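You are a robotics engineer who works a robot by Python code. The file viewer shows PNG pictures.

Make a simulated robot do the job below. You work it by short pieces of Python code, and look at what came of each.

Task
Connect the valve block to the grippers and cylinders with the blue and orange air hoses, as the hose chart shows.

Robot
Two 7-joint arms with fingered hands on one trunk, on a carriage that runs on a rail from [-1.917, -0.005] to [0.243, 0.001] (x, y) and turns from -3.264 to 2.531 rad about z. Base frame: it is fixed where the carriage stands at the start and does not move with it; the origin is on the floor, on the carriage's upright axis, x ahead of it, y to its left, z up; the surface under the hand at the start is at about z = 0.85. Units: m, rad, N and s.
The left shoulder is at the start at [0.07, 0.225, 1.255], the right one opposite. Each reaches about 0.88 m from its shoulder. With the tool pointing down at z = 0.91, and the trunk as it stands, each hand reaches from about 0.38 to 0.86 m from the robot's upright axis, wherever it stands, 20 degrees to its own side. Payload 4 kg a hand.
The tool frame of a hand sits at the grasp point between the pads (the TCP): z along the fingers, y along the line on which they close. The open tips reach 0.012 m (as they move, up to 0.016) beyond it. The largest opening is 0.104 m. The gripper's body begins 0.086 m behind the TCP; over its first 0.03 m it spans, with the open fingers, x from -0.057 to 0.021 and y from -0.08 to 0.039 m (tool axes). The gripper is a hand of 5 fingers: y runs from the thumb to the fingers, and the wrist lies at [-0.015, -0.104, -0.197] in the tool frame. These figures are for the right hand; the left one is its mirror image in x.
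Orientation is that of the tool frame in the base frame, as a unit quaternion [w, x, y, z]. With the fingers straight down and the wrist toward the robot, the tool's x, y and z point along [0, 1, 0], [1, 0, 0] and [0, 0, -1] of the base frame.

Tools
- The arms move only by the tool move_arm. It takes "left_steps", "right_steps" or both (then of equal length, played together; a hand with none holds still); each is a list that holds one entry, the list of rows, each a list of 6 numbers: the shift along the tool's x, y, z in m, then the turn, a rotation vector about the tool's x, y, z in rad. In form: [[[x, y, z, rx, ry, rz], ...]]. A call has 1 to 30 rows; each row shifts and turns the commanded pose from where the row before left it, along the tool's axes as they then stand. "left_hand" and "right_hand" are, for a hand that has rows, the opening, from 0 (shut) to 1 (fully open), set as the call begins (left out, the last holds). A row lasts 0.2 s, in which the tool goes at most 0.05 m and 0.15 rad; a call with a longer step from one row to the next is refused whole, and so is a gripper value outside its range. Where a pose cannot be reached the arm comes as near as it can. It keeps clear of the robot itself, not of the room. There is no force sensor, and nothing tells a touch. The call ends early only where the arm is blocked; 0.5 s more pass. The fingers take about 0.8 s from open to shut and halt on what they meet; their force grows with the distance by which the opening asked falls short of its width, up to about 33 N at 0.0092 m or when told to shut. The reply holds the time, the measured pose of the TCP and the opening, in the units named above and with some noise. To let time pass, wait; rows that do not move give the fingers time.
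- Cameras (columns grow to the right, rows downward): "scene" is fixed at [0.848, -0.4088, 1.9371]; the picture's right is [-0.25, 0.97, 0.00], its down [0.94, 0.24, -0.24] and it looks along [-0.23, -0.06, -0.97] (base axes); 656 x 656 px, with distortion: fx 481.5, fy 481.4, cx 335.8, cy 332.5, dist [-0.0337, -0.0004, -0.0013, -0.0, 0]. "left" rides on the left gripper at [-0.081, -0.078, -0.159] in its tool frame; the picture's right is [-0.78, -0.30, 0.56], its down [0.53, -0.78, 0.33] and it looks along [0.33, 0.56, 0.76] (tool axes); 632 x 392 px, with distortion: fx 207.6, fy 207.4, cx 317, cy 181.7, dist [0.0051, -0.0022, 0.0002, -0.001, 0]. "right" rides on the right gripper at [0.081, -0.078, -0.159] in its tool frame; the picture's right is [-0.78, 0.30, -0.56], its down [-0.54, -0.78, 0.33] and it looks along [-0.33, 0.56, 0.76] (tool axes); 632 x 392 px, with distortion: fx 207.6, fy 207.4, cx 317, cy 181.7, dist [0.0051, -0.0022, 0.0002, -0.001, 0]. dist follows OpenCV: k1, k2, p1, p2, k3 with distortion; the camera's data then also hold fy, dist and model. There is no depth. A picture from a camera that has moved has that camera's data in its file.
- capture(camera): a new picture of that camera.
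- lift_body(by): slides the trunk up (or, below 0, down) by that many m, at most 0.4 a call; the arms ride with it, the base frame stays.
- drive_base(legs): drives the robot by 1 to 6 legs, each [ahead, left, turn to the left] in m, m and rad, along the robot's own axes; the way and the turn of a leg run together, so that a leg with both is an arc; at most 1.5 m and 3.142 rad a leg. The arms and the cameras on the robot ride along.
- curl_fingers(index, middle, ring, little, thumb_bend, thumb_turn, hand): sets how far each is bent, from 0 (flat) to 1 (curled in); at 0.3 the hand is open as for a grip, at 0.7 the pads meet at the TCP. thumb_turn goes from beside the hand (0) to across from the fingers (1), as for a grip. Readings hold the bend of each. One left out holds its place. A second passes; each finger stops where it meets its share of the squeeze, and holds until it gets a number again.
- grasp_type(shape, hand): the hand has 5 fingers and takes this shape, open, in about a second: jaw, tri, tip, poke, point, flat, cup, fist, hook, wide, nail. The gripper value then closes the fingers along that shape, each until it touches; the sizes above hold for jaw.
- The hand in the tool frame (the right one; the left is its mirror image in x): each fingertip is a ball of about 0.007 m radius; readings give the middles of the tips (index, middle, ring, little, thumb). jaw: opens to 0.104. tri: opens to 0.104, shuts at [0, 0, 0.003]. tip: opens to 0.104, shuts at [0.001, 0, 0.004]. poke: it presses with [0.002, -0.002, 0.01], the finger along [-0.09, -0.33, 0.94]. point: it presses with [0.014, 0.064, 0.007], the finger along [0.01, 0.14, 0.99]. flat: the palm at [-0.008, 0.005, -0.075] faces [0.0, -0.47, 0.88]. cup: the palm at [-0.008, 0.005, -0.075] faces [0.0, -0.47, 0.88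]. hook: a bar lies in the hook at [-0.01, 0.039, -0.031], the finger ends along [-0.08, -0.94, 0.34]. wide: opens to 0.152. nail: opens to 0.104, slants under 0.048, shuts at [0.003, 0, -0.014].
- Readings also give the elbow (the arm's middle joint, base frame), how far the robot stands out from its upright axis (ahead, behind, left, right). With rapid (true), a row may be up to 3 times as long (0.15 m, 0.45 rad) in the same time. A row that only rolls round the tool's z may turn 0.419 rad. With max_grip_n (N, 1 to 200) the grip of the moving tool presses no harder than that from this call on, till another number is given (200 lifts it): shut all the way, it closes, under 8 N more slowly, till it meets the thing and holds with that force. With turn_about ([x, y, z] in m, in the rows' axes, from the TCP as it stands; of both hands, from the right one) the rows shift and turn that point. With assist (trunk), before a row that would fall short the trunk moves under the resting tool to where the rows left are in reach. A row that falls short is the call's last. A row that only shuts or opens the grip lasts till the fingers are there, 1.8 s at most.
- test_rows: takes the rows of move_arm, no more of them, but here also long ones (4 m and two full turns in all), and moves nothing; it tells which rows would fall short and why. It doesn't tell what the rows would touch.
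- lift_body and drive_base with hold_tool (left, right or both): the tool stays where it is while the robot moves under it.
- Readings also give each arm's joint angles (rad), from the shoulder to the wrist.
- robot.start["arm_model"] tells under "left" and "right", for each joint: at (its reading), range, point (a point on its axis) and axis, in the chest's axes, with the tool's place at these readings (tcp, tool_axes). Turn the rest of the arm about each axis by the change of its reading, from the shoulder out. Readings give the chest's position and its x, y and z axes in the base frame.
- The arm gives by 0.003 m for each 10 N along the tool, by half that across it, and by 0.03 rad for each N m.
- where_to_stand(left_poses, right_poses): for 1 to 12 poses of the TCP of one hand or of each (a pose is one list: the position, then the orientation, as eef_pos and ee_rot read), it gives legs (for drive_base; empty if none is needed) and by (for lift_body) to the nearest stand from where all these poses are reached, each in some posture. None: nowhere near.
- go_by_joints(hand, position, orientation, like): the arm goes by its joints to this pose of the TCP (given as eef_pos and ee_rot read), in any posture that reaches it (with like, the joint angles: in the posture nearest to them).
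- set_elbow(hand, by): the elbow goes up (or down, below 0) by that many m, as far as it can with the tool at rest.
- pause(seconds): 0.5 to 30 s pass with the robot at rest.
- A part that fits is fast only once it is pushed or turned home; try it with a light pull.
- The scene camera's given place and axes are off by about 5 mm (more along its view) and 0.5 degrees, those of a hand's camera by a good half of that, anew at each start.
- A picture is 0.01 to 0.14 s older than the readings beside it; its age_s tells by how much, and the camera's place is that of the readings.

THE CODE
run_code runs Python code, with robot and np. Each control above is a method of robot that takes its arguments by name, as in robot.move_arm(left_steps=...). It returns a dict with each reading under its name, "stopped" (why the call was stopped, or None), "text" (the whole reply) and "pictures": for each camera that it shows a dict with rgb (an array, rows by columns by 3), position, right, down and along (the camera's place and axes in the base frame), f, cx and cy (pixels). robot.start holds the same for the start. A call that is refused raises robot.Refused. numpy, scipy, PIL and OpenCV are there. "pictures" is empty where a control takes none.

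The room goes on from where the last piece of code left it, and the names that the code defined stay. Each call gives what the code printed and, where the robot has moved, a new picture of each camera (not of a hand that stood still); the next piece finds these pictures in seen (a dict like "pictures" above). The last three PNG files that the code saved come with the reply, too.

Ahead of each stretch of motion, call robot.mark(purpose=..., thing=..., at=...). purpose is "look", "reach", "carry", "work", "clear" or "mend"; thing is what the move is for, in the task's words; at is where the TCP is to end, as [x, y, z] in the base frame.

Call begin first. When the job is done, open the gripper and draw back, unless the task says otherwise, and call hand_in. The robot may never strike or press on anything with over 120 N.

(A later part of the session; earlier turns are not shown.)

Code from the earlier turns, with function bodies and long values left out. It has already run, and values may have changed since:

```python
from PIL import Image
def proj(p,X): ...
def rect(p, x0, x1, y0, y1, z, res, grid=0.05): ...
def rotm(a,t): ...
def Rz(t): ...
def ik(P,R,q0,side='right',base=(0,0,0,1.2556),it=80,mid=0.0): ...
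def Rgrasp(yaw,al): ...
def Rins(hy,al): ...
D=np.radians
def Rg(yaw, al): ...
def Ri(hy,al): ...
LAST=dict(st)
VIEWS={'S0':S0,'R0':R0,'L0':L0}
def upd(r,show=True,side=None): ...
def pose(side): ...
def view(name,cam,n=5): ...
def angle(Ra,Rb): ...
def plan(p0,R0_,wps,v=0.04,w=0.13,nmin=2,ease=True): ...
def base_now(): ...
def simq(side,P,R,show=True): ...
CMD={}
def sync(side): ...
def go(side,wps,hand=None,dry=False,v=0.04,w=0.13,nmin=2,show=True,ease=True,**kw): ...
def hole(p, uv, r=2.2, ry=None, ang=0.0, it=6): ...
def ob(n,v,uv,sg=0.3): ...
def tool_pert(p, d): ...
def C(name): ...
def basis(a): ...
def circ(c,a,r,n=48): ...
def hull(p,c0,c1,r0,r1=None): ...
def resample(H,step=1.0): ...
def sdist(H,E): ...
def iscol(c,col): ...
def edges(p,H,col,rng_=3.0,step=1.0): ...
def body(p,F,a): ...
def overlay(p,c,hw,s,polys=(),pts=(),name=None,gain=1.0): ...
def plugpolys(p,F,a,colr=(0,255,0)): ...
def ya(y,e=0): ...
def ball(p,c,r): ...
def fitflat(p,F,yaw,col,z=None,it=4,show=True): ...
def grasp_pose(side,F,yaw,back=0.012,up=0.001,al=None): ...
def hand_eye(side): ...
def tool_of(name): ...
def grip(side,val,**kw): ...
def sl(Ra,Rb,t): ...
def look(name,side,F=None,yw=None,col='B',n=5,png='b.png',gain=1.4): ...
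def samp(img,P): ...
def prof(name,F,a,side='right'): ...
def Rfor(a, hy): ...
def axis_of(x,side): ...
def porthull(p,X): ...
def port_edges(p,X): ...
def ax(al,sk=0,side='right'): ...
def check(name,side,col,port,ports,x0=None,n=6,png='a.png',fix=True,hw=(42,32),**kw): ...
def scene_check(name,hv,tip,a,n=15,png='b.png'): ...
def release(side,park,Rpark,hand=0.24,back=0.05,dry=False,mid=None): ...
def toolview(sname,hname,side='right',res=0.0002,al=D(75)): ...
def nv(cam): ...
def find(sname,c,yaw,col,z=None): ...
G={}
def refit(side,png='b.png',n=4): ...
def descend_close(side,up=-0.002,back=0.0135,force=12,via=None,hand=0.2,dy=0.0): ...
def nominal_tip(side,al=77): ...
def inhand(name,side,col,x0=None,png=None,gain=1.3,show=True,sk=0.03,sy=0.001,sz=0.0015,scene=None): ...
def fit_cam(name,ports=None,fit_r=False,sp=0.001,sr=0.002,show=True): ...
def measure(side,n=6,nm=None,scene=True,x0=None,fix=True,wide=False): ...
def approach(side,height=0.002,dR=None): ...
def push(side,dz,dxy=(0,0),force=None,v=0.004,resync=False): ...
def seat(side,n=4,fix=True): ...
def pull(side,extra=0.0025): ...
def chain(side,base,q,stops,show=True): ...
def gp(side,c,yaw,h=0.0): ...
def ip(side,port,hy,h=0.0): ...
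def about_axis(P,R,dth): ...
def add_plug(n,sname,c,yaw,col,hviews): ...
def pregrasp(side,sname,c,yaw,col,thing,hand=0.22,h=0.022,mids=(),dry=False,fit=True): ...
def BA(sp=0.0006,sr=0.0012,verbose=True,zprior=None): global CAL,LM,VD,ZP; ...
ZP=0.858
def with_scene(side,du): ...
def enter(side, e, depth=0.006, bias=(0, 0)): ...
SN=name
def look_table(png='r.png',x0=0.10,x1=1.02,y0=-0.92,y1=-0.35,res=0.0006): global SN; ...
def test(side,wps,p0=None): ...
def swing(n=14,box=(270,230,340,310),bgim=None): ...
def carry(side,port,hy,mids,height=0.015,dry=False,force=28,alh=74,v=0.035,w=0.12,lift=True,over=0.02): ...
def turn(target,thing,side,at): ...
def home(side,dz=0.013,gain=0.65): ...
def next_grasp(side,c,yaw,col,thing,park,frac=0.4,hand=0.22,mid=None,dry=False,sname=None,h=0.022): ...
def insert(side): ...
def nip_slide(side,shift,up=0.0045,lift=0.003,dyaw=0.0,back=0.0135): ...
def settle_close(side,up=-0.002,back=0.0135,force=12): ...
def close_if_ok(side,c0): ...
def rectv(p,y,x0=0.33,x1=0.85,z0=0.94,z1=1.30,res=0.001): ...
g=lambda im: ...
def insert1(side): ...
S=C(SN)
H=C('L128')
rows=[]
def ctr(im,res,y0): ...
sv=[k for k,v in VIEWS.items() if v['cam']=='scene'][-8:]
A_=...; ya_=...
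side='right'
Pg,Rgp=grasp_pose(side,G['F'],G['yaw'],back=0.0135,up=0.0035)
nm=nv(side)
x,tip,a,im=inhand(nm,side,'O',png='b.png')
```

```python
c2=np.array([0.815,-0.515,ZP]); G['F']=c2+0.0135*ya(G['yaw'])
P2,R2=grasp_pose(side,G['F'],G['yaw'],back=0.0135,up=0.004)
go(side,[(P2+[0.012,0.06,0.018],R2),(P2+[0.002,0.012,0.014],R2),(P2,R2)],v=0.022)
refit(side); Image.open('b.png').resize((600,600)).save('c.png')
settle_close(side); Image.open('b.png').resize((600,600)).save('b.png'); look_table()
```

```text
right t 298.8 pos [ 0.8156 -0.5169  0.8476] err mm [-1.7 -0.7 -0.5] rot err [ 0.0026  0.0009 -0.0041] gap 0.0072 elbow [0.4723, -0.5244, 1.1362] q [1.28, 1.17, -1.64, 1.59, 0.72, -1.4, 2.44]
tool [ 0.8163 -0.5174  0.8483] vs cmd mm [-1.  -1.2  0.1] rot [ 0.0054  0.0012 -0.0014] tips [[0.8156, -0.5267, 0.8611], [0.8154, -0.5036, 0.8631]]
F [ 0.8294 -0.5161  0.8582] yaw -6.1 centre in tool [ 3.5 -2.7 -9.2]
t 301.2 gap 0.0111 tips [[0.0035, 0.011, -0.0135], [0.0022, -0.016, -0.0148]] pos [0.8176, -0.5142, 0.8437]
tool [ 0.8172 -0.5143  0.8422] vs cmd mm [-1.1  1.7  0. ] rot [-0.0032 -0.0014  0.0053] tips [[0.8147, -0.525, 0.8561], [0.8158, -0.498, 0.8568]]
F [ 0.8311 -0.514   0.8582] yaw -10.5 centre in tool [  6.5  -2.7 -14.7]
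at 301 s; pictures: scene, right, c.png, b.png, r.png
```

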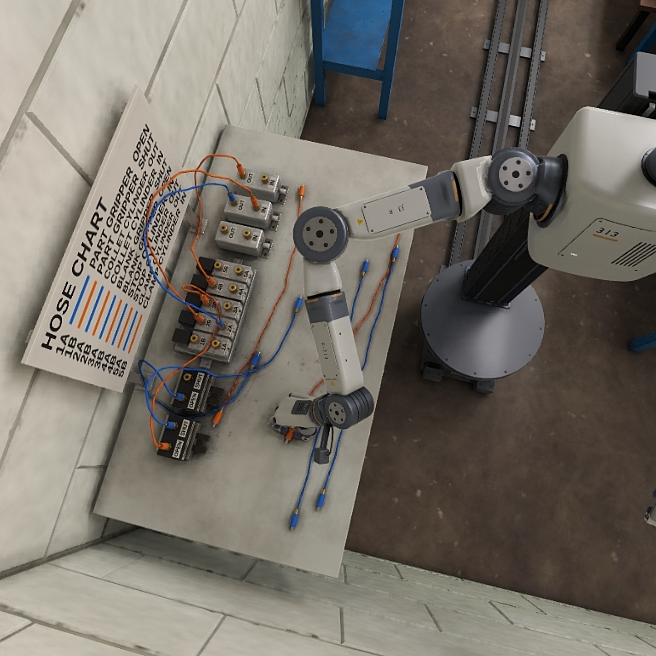

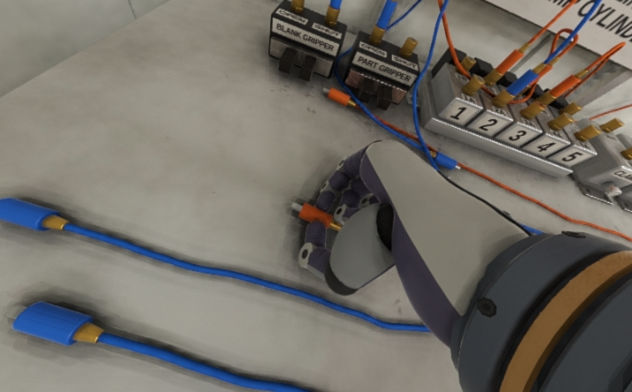

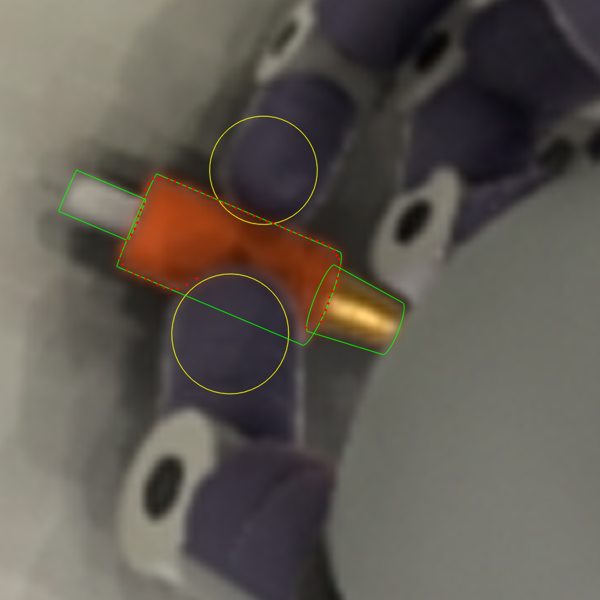

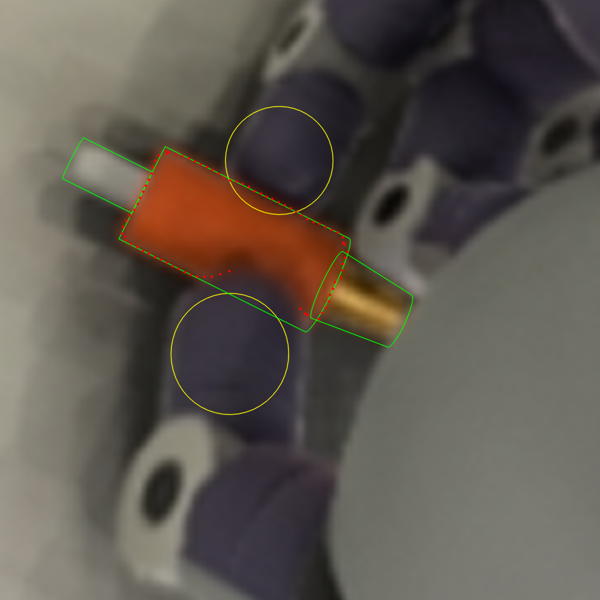

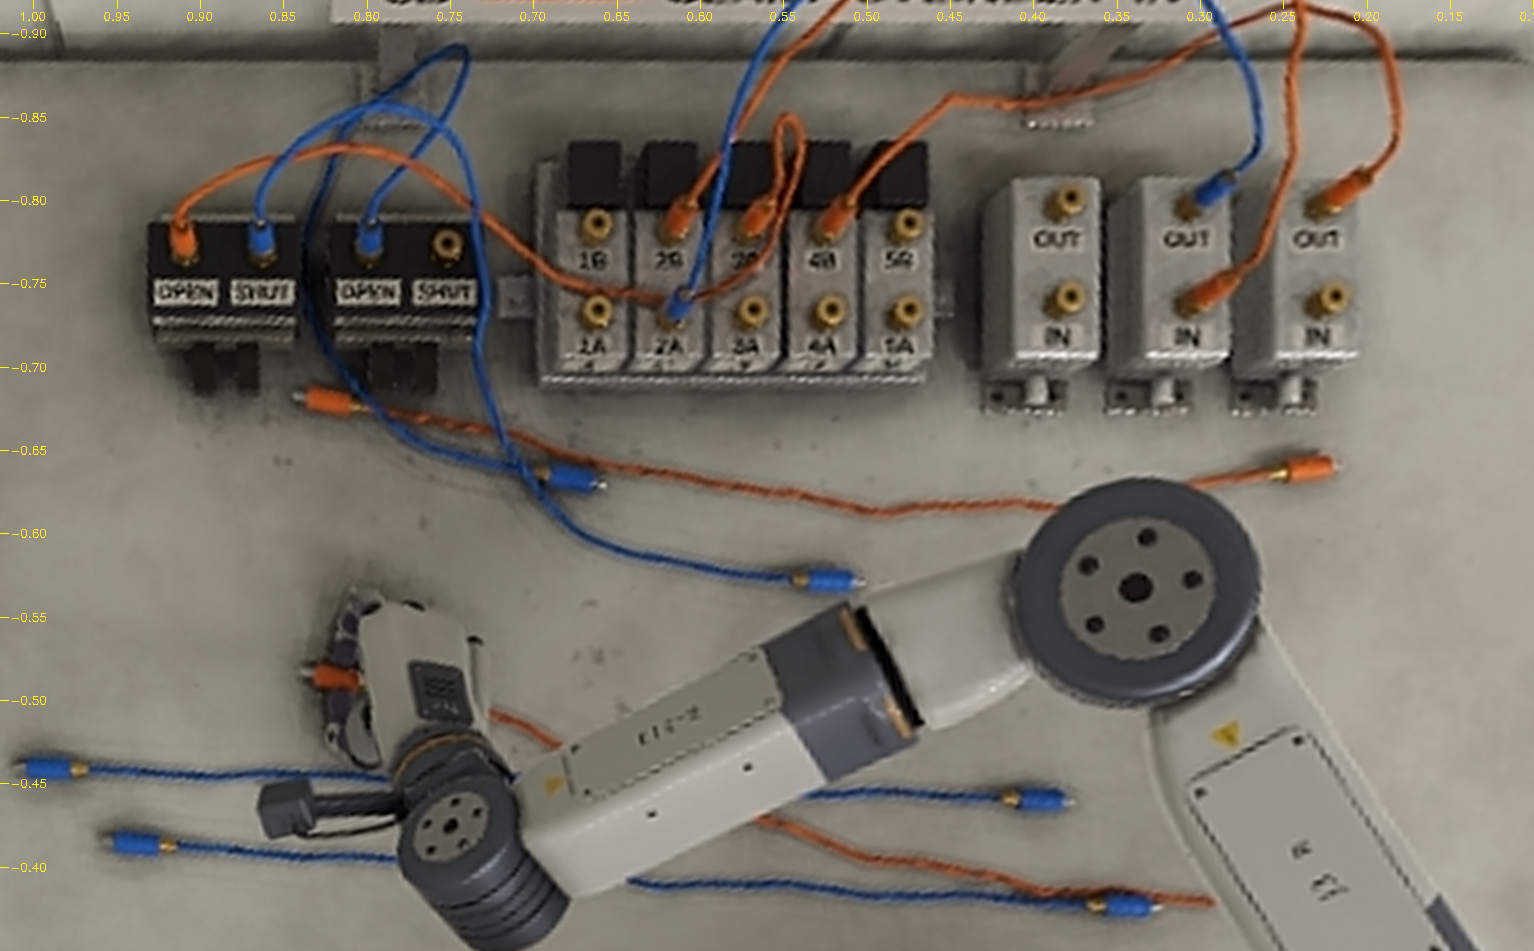

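```python
P0,R0=CMD['right']; Rm=Rfor(ax(74,0,'right'),D(-65)); Ri1=Rfor(ax(74,0,'right'),D(-120))
wp=[(P0+[0,0,0.025],R0),(np.array([0.78,-0.495,0.99]),sl(R0,Rm,0.15)),(np.array([0.70,-0.48,1.11]),sl(R0,Rm,0.45))]
rows,P,R=plan(P0,R0,wp); q=simq('right',P,R); test('right',wp)
b=(0.2413,0,-0.42,1.185)
for bb in np.linspace(0.03,-0.42,8): q,e_,mg=ik(wp[-1][0],wp[-1][1],q,'right',(0.2413,0,bb,1.185),it=20,mid=0.1)
print(q.round(2),mg.min())
wp2=[(np.array([0.615,-0.48,1.205]),sl(R0,Rm,0.85)),(np.array([0.555,-0.585,1.215]),sl(Rm,Ri1,0.15)),(np.array([0.565,-0.68,1.22]),sl(Rm,Ri1,0.45)),(np.array([0.66,-0.74,1.23]),sl(Rm,Ri1,0.85))]
q=chain('right',b,q,[('swing',wp2),('1B',[(np.array([0.675,-0.765,1.08]),Ri1),ip('right','1B',-120,-0.015)])])
```

```text
sim q [ 1.72  1.43 -1.57  2.3   0.5  -1.98  1.28] margin 0.03 err 0.0000 min elbow z 1.138
11 rows: every row is in reach
[ 1.78  0.72 -1.69  1.96  0.56 -1.83  1.38] 0.18014932458197985
  swing  [ 1.8  0.9 -1.6  1.4  0.4 -1.5 -0. ] margin 0.10 err 0.000 elbow [ 0.32 -0.55  1.24] min z 1.21 19
  1B     [ 1.3  0.7 -1.6  1.   0.1 -1.3  0.5] margin 0.54 err 0.000 elbow [ 0.37 -0.52  1.1 ] min z 1.10 8
at 301 s; pictures: scene
```

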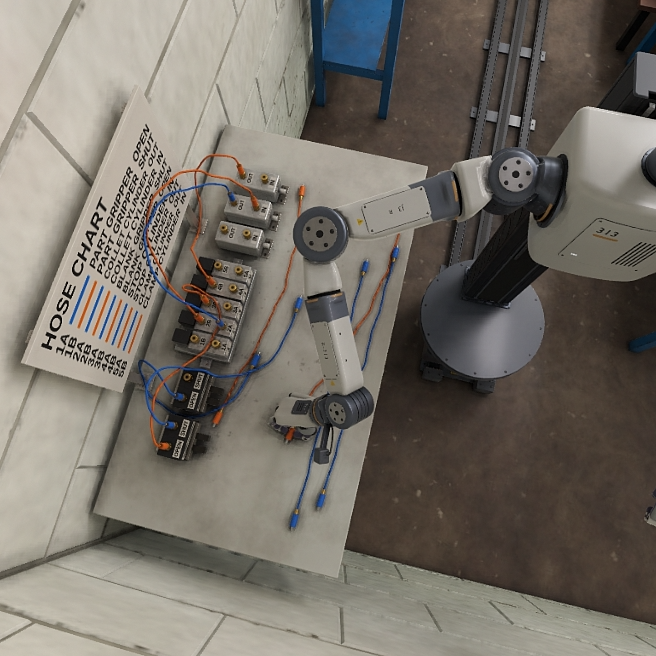

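```python
robot.mark(purpose='carry',thing='orange hose for 1B',at=ip('right','1B',-120,0.015)[0].round(3).tolist())
wp=[(P0+[0,0,0.025],R0),(np.array([0.785,-0.50,0.98]),sl(R0,Rm,0.17)),(np.array([0.72,-0.49,1.085]),sl(R0,Rm,0.48))]
go('right',wp,v=0.035,w=0.12,hand=0.0,max_grip_n=28)
r=upd(robot.drive_base(legs=[[0,0,-0.48]],hold_tool='right'),show=False); print(r.get('stopped'),base_now(),LAST['t'],LAST['right_eef_pos'],LAST['left_eef_pos'])
sync('left'); sync('right')
test('right',wp2+[(np.array([0.675,-0.765,1.08]),Ri1),ip('right','1B',-120,-0.015)])
look_table()
```

```text
right t 304.1 pos [ 0.7194 -0.4873  1.0846] err mm [-0.6  2.7 -0.4] rot err [-0.0058 -0.0046  0.0012] gap 0.0061 elbow [0.3981, -0.5515, 1.1932] q [1.67, 1.41, -1.65, 2.25, 0.4, -1.88, 1.28]
None (0.2403, 0.0005, np.float64(-0.44647423710279), 1.1843) 308.7 [0.7221, -0.4851, 1.0843] [0.8043, -0.1215, 1.0698]
28 rows: every row is in reach
at 309 s; pictures: scene, right, left, r.png
```

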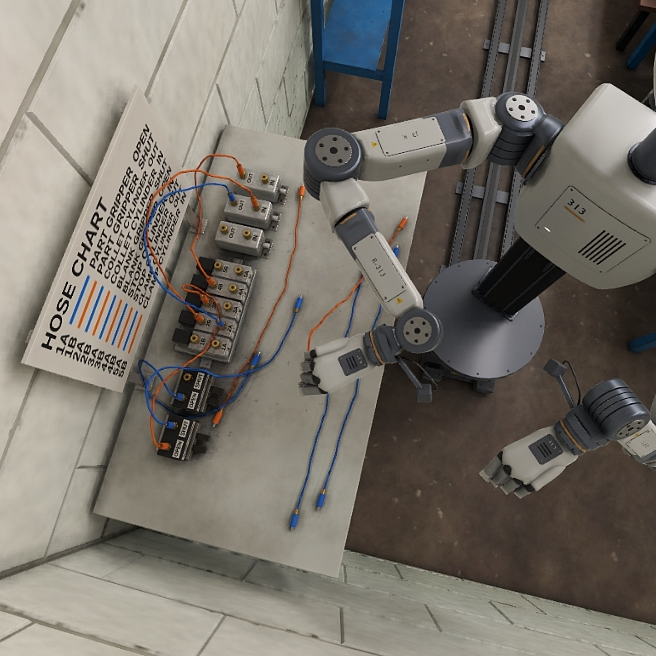

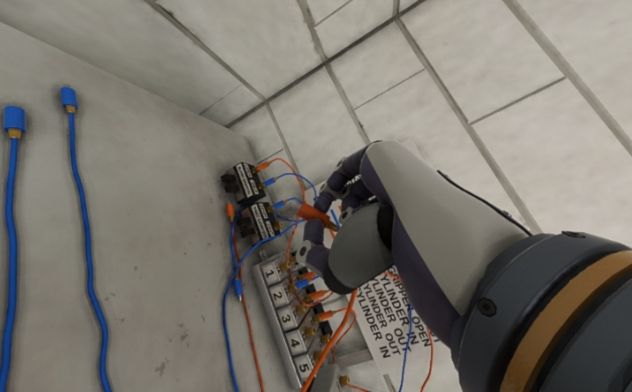

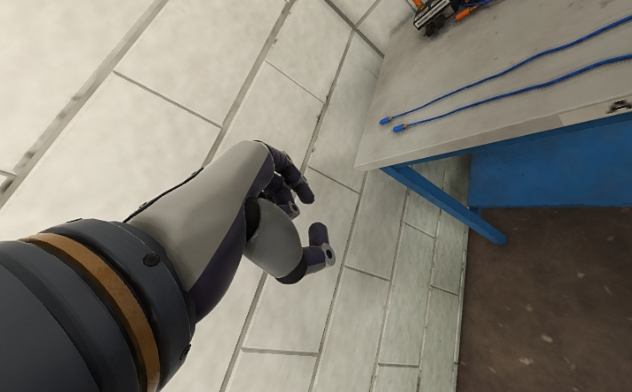

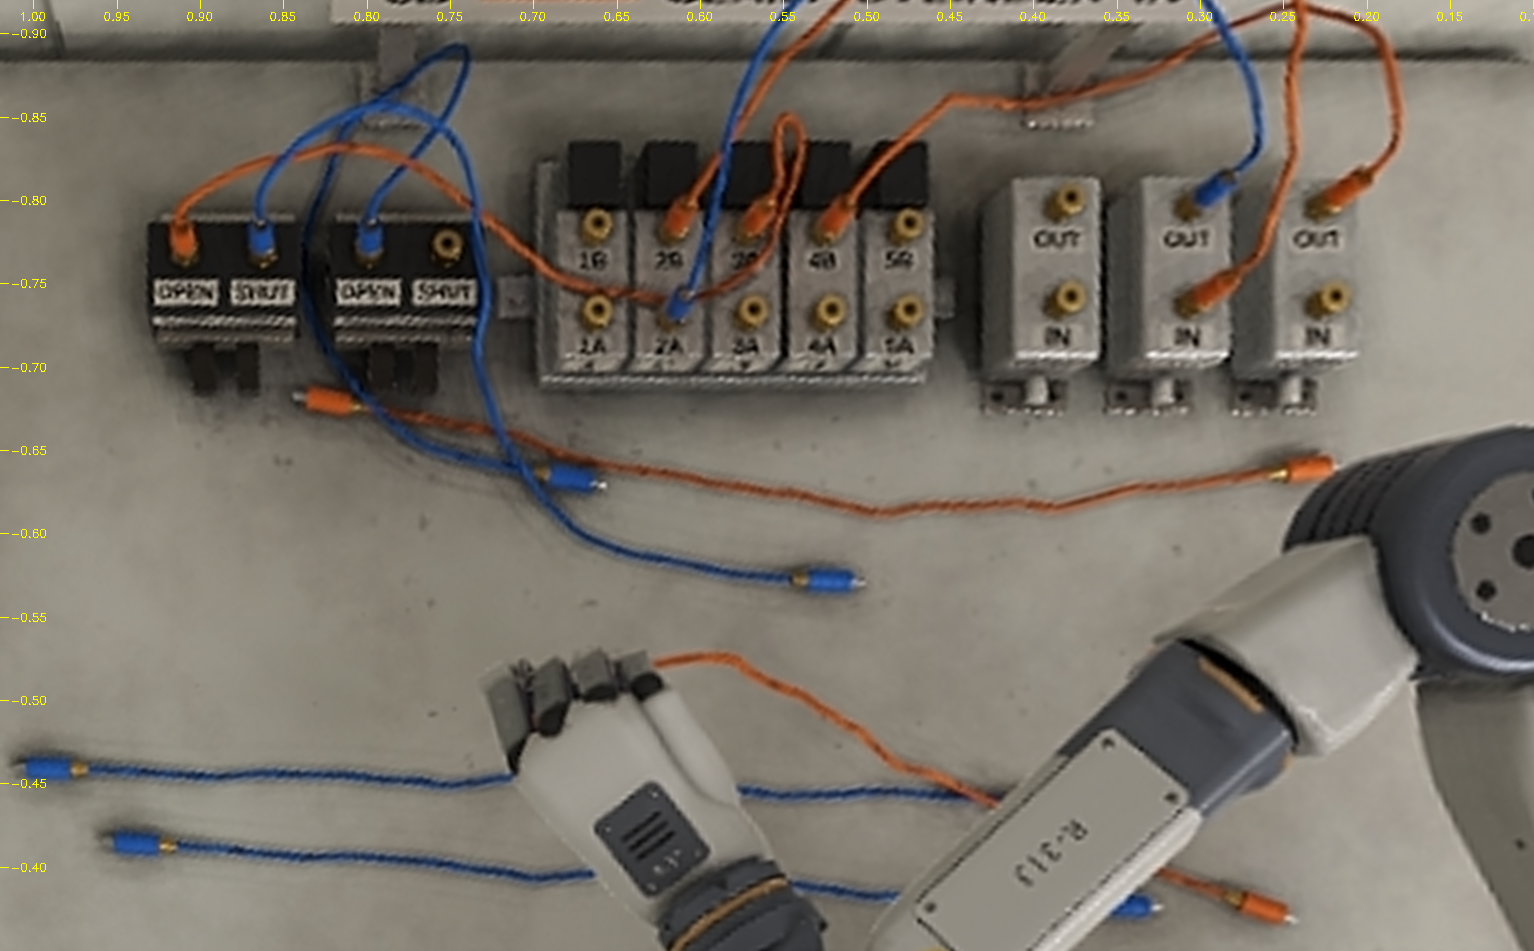

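```python
wp2=[(np.array([0.63,-0.49,1.205]),sl(R0,Rm,0.85)),(np.array([0.565,-0.595,1.22]),sl(Rm,Ri1,0.15)),(np.array([0.565,-0.685,1.225]),sl(Rm,Ri1,0.45)),(np.array([0.655,-0.74,1.23]),sl(Rm,Ri1,0.85))]
go('right',wp2,v=0.033,w=0.12)
look_table()
```

```text
right t 313.0 pos [ 0.6544 -0.7398  1.2292] err mm [-0.6  0.2 -0.8] rot err [ 0.0034 -0.0012  0.0007] gap 0.0055 elbow [0.3067, -0.5458, 1.2688] q [1.96, 0.83, -1.83, 1.42, 0.49, -1.42, 0.07]
at 314 s; pictures: scene, right, r.png
```

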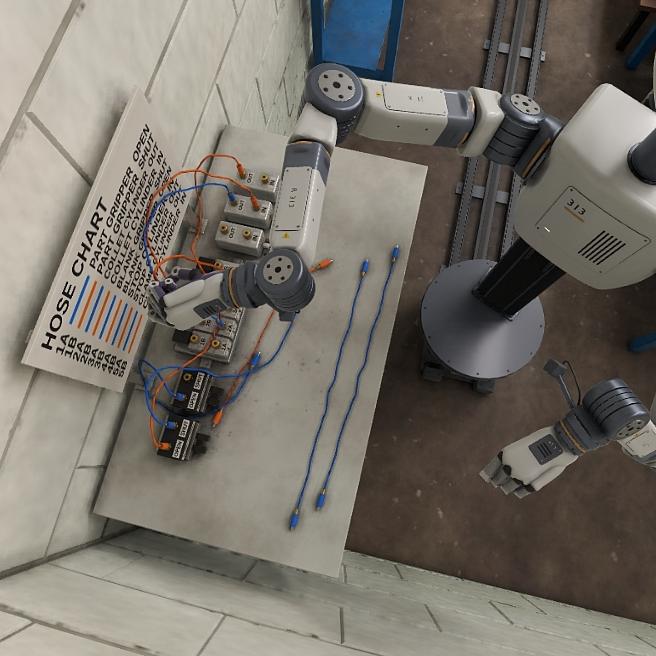

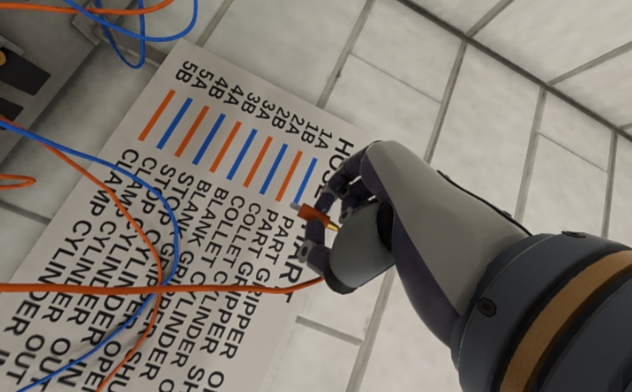

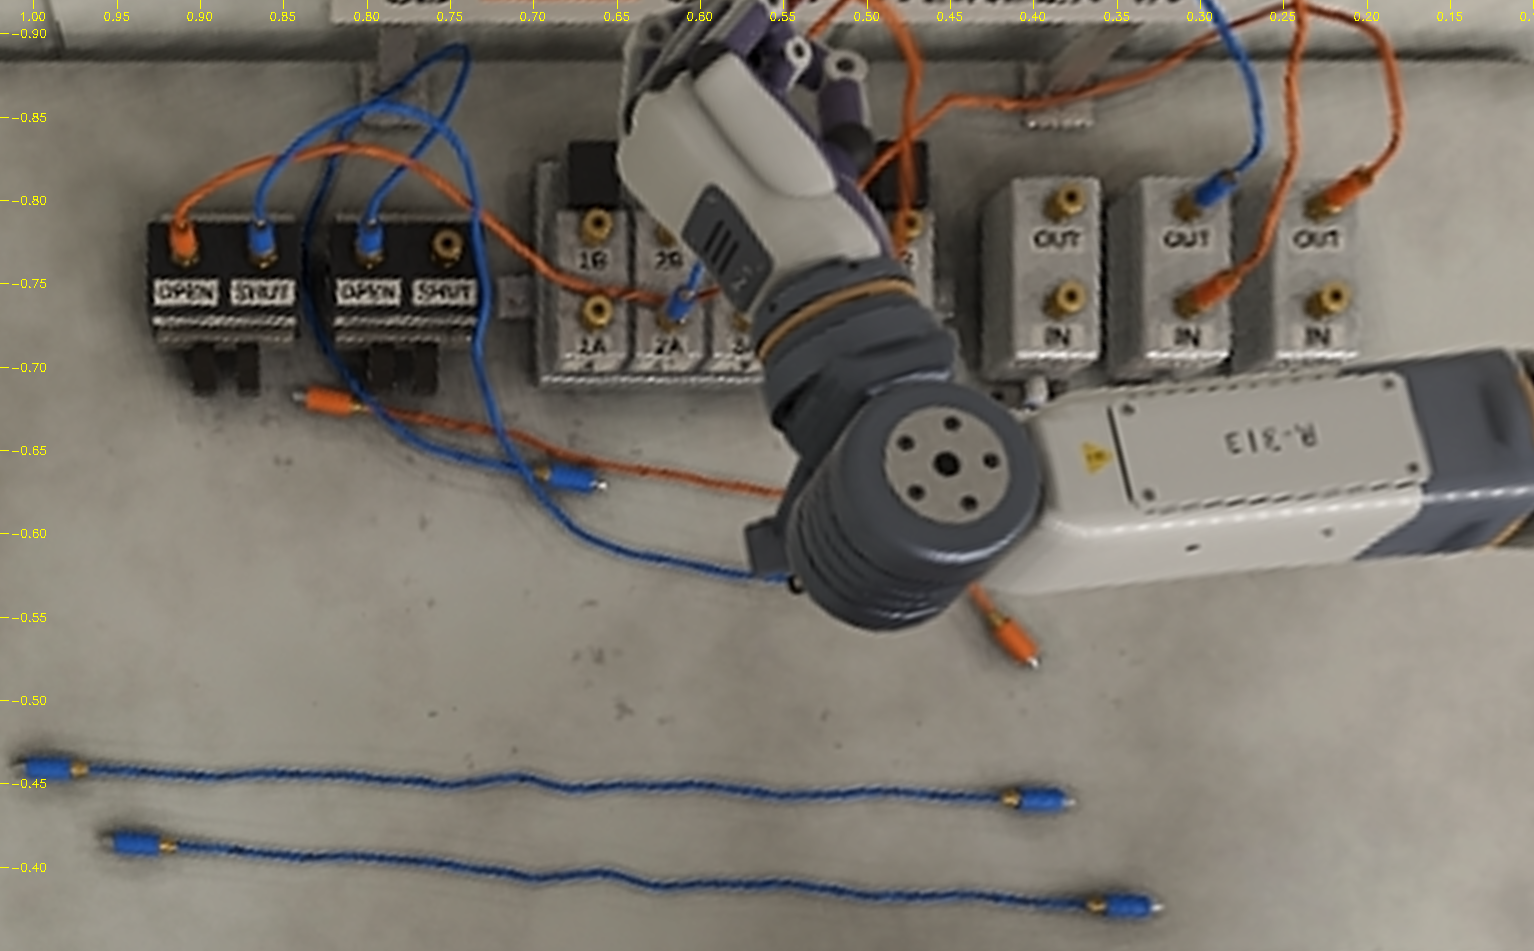

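```python
carry('right','1B',-120,[(0.682,-0.745,1.11,0.8),(0.675,-0.765,1.02,1.0)],lift=False,v=0.03,height=0.017)
e=measure('right',wide=True); look_table()
```

```text
right t 317.2 pos [ 0.6693 -0.7775  0.9603] err mm [ 3.3 -1.2  0.1] rot err [ 0.0009 -0.0003  0.0009] gap 0.006 elbow [0.3744, -0.5248, 1.1504] q [1.47, 0.65, -1.93, 1.05, 0.28, -1.3, 0.54]
R135 cam fix [ 1.   0.8 -1.  -0.8  1.3  2. ] bias 0.15 {'3B': (15, 0.22), '3A': (33, 0.42), '2B': (24, 0.13), '2A': (21, 0.39), '1B': (19, 0.14), '1A': (27, 0.38), 'PS': (47, 0.17), 'PO': (27, 0.11)}
R135 centre [  5.9  -2.  -11.4] alpha 73.9 skew 1.0 bias -0.36 tip [27.3 -1.6 -5.2] tips [[4.1, 8.4, -13.8], [3.6, -11.5, -14.9]] axis [ 0.014 -0.01  -1.   ] cost 26
tool vs cmd [-0.2 -0.7 -0.4] | tip - port [-1.1 -1.6 14.3] lateral -0.9 depth 1.7 gap 0.006
at 317 s; pictures: scene, right, a.png, r.png
```

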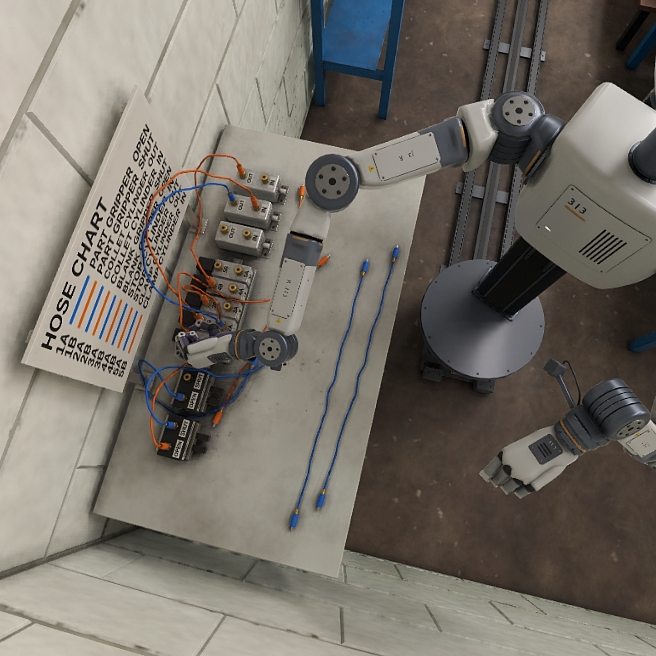

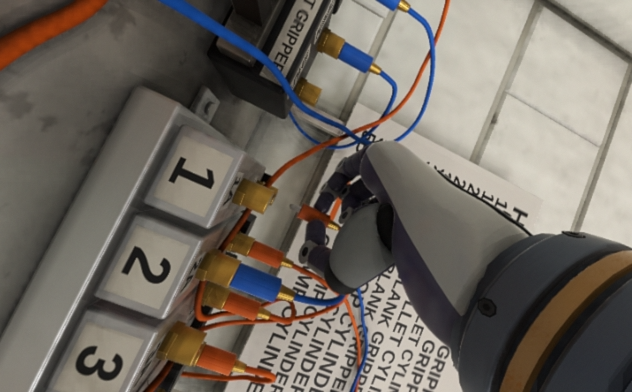

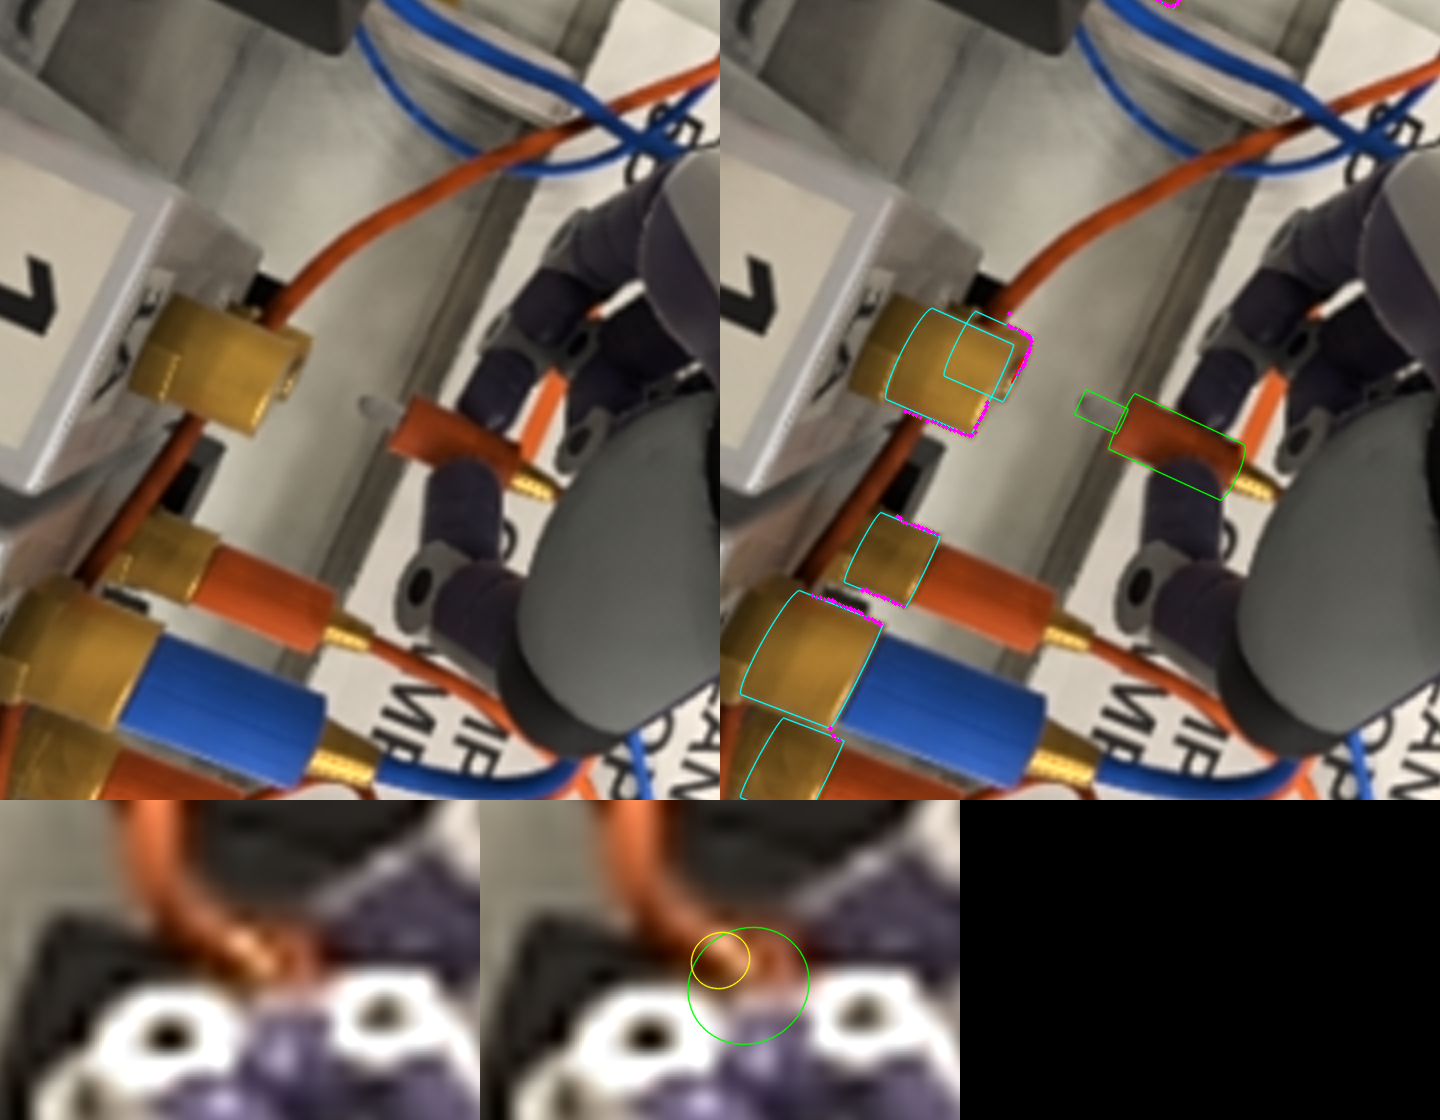

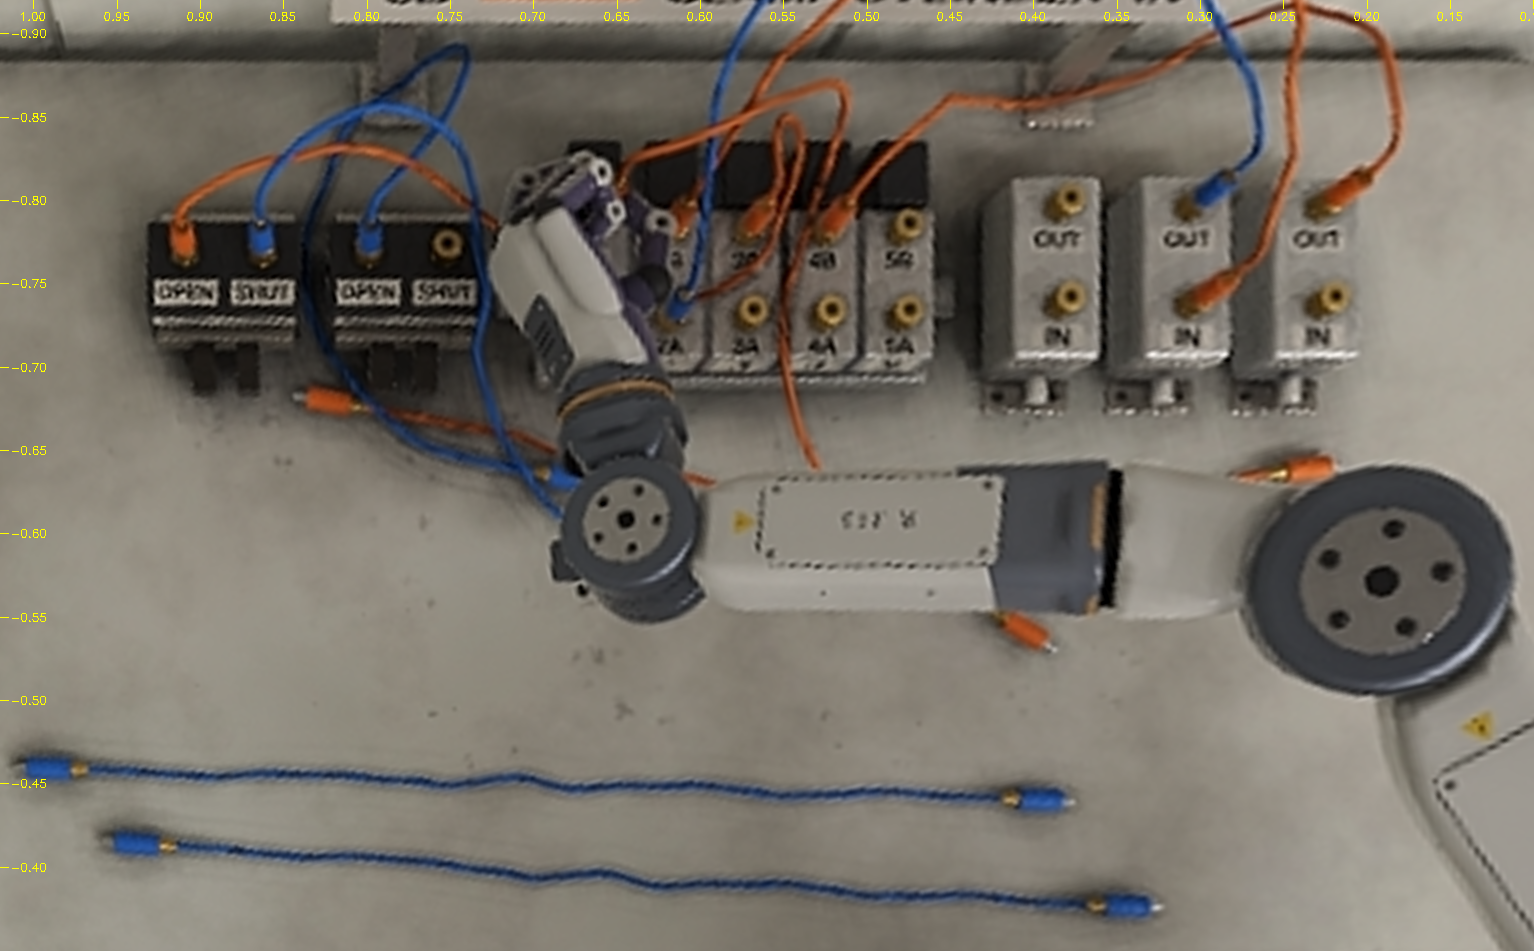

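```python
ok=insert('right')
```

```text
right t 318.3 pos [ 0.6676 -0.7758  0.9482] err mm [ 0.7 -0.4 -0.3] rot err [-0.     -0.0009 -0.    ] gap 0.0061 elbow [0.3818, -0.5238, 1.1487] q [1.48, 0.64, -1.97, 1.04, 0.3, -1.29, 0.56]
R136 cam fix [-0.2  3.4  0.2 -1.3  0.8  1. ] bias 0.09 {'3B': (14, 0.27), '3A': (55, 0.22), '2B': (23, 0.17), '2A': (22, 0.18), '1B': (9, 0.27), '1A': (40, 0.29), 'PS': (44, 0.17), 'PO': (25, 0.11)}
R136 centre [  6.1  -1.9 -11.1] alpha 78.0 skew -0.6 bias -0.42 tip [27.9 -2.1 -6.5] tips [[4.1, 8.4, -13.8], [3.3, -11.7, -15.5]] axis [ 0.026  0.067 -0.997] cost 11
tool vs cmd [-0.4  1.  -0.3] | tip - port [-0.1  2.5  2.5] lateral -0.3 depth -2.4 gap 0.0061
R137 cam fix [-0.1  2.  -1.8 -0.3  1.1  0.1] bias 0.07 {'3B': (13, 0.13), '3A': (58, 0.23), '2B': (24, 0.23), '2A': (20, 0.15), '1B': (9, 0.25), '1A': (44, 0.16), 'PS': (44, 0.17), 'PO': (25, 0.12)}
R137 centre [  2.1  -1.8 -11.9] alpha 57.0 skew -1.6 bias -0.29 tip [20.7 -2.4  0.2] tips [[5.0, 9.4, -12.8], [-0.3, -12.6, -14.9]] axis [-0.169 -0.241 -0.956] cost 24
tool vs cmd [0.1 0.8 3. ] | tip - port [-4.  -5.2  2. ] lateral -3.5 depth 5.5 gap 0.0046
not entered
at 319 s; pictures: scene, right, b.png, a.png
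```

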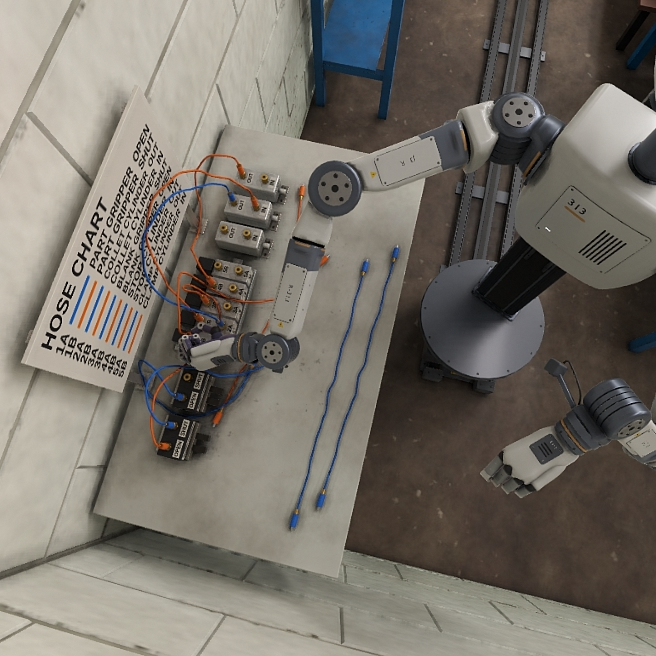

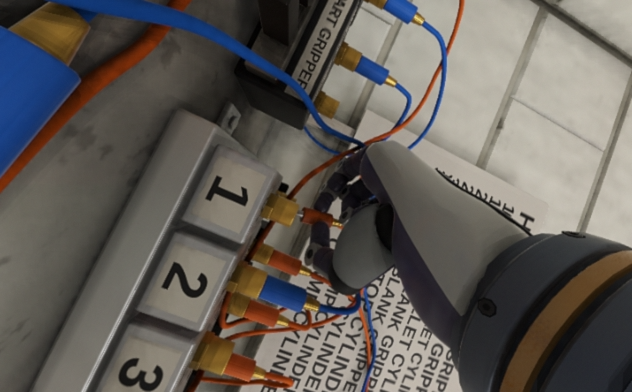

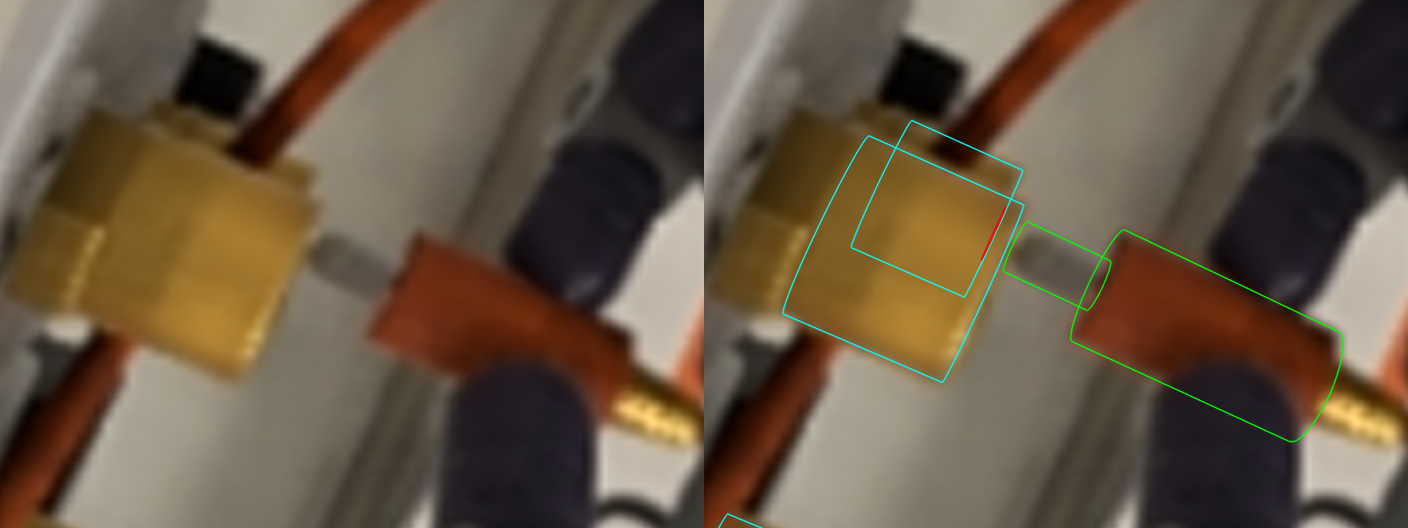

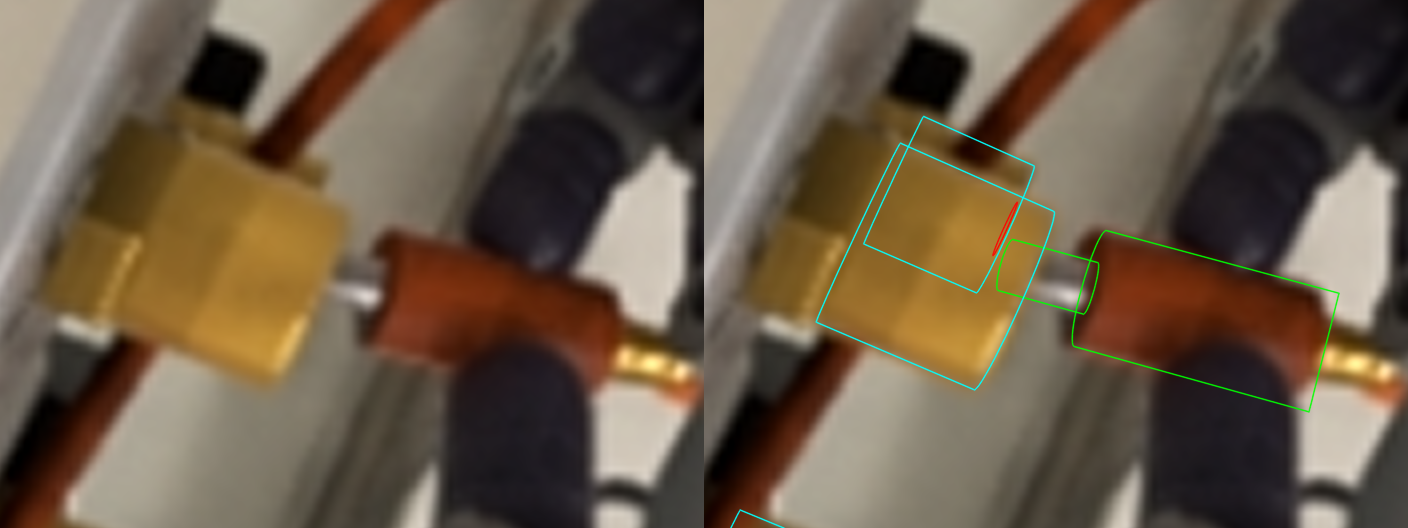

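```python
CMD['right']=tool_of(G['view']); P_,R_=CMD['right']
robot.mark(purpose='mend',thing='orange plug that missed 1B',at=(P_+[0,0.002,0.012]).round(3).tolist())
go('right',[(P_+[0.001,0.002,0.012],R_)],v=0.008,ease=False)
x0=G['x'].copy(); x0[3]=D(52)
e=measure('right',x0=x0,n=8)
```

```text
right t 320.3 pos [ 0.6693 -0.7735  0.9543] err mm [ 1.1 -0.7 -0.3] rot err [ 0.0028  0.001  -0.    ] gap 0.0038 elbow [0.3809, -0.5232, 1.1504] q [1.48, 0.64, -1.96, 1.05, 0.29, -1.3, 0.56]
R138 cam fix [ 0.7  0.8  0.  -0.   1.6  0.3] bias 0.15 {'3B': (12, 0.39), '3A': (29, 0.62), '2B': (22, 0.12), '2A': (20, 0.27), '1B': (10, 0.03), '1A': (25, 0.3), 'PS': (44, 0.16), 'PO': (24, 0.08)}
R138 centre [  6.   -3.3 -11. ] alpha 39.0 skew -0.2 bias -0.18 tip [20.  -3.4  6.3] tips [[7.2, 8.0, -13.1], [0.5, -11.7, -15.1]] axis [-0.291 -0.494 -0.819] cost 23
tool vs cmd [-0.3 -0.1 -1.6] | tip - port [-7.1 -8.  11.4] lateral -6.4 depth 8.6 gap 0.0038
at 321 s; pictures: scene, right, a.png
```

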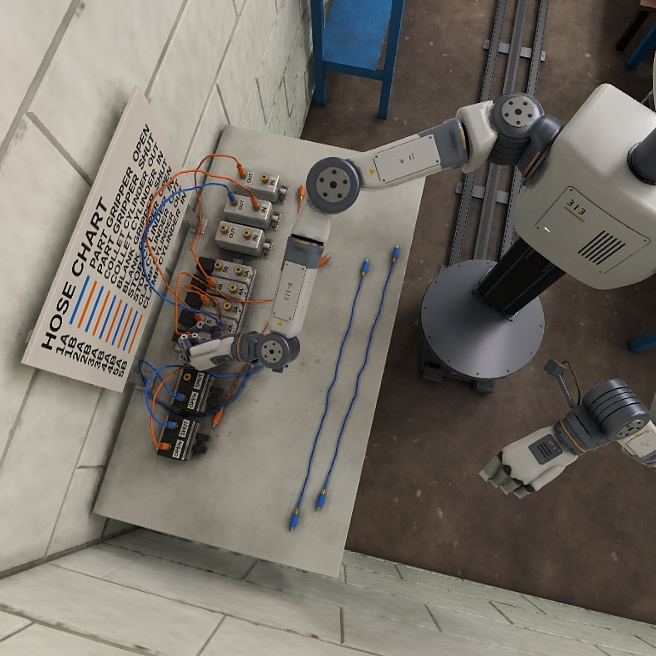

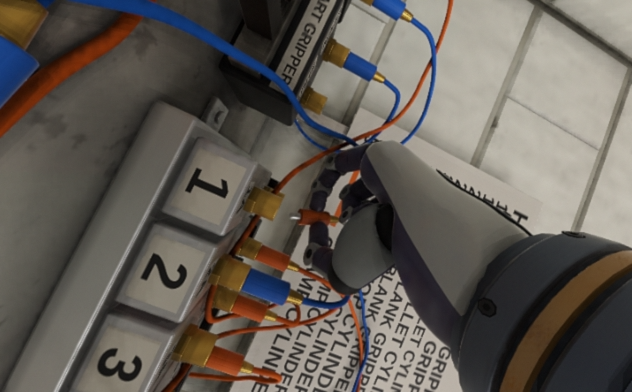

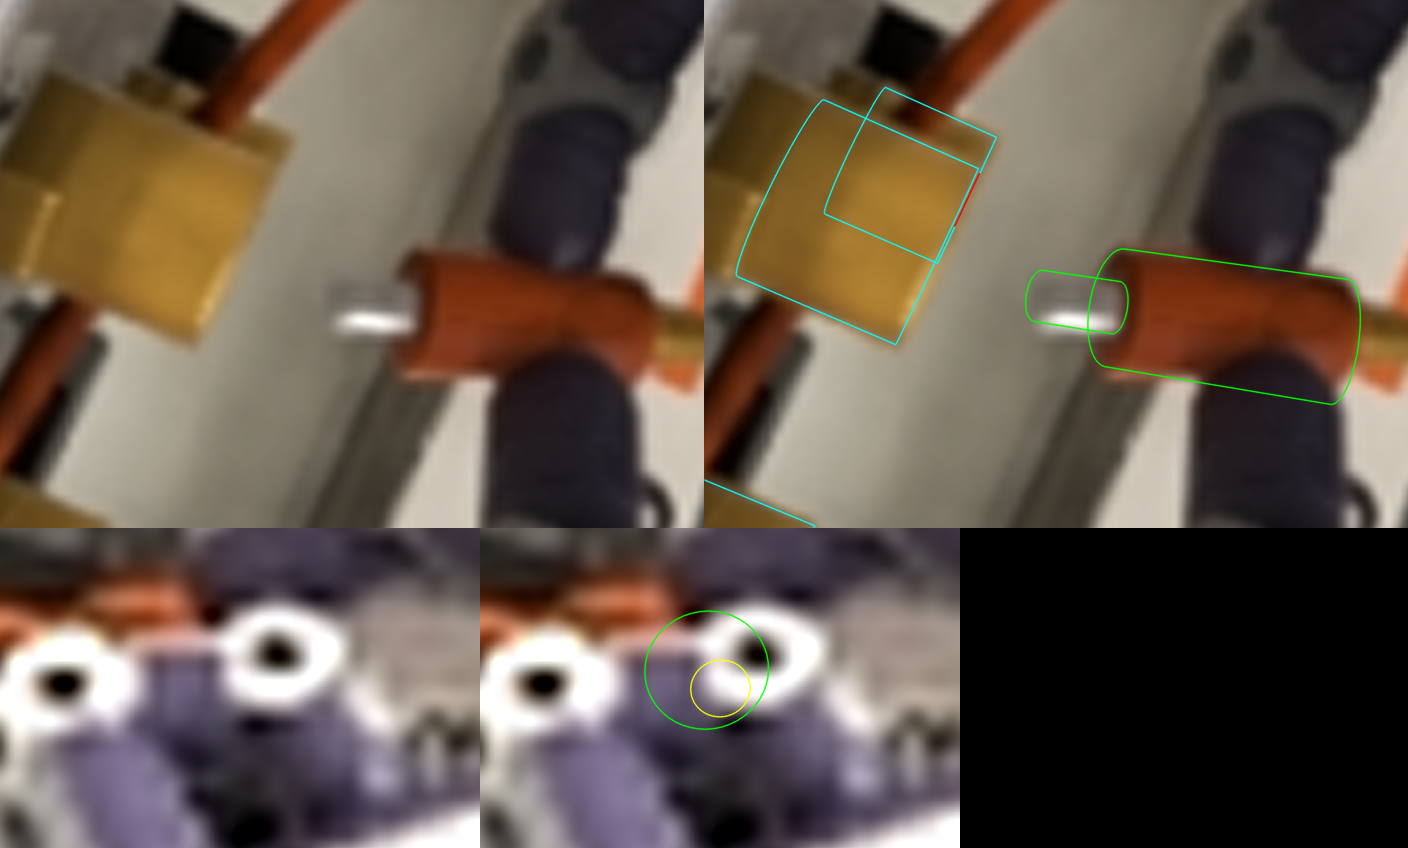

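```python
ims=[]
for a0,s0 in ((75,-18),(55,-12)):
    x0=G['x'].copy(); x0[3]=D(a0); x0[4]=D(s0); x0[:3]=[0.005,-0.003,-0.011]
    x,tip,a,im=inhand(G['view'],'right','O',x0,sk=0.6,sy=0.002,sz=0.002); ims.append(im)
Image.fromarray(np.hstack(ims)).save('a.png')
print(LAST['right_fingertips'])
S=C(G['sview']); t_,R_=tool_of(G['view']); u=proj(S,t_)
Image.fromarray(overlay(S,u,(30,24),14,gain=1.6)).save('b.png')
```

```text
R138 centre [  5.6  -2.7 -10.8] alpha 85.7 skew -21.9 bias -0.35 tip [ 26.2 -11.   -9.2] tips [[7.2, 8.0, -13.1], [0.5, -11.7, -15.1]] axis [-0.229  0.35  -0.908] cost 17
R138 centre [  5.5  -3.2 -11.4] alpha 62.8 skew -11.7 bias -0.27 tip [24.9 -7.7 -1.4] tips [[7.2, 8.0, -13.1], [0.5, -11.7, -15.1]] axis [-0.271 -0.063 -0.961] cost 30
[[0.0072, 0.008, -0.0131], [-0.0075, -0.0018, -0.0609], [-0.0248, -0.0037, -0.067], [-0.0371, -0.0049, -0.0725], [0.0005, -0.0117, -0.0151]]
at 321 s; pictures: a.png, b.png
```

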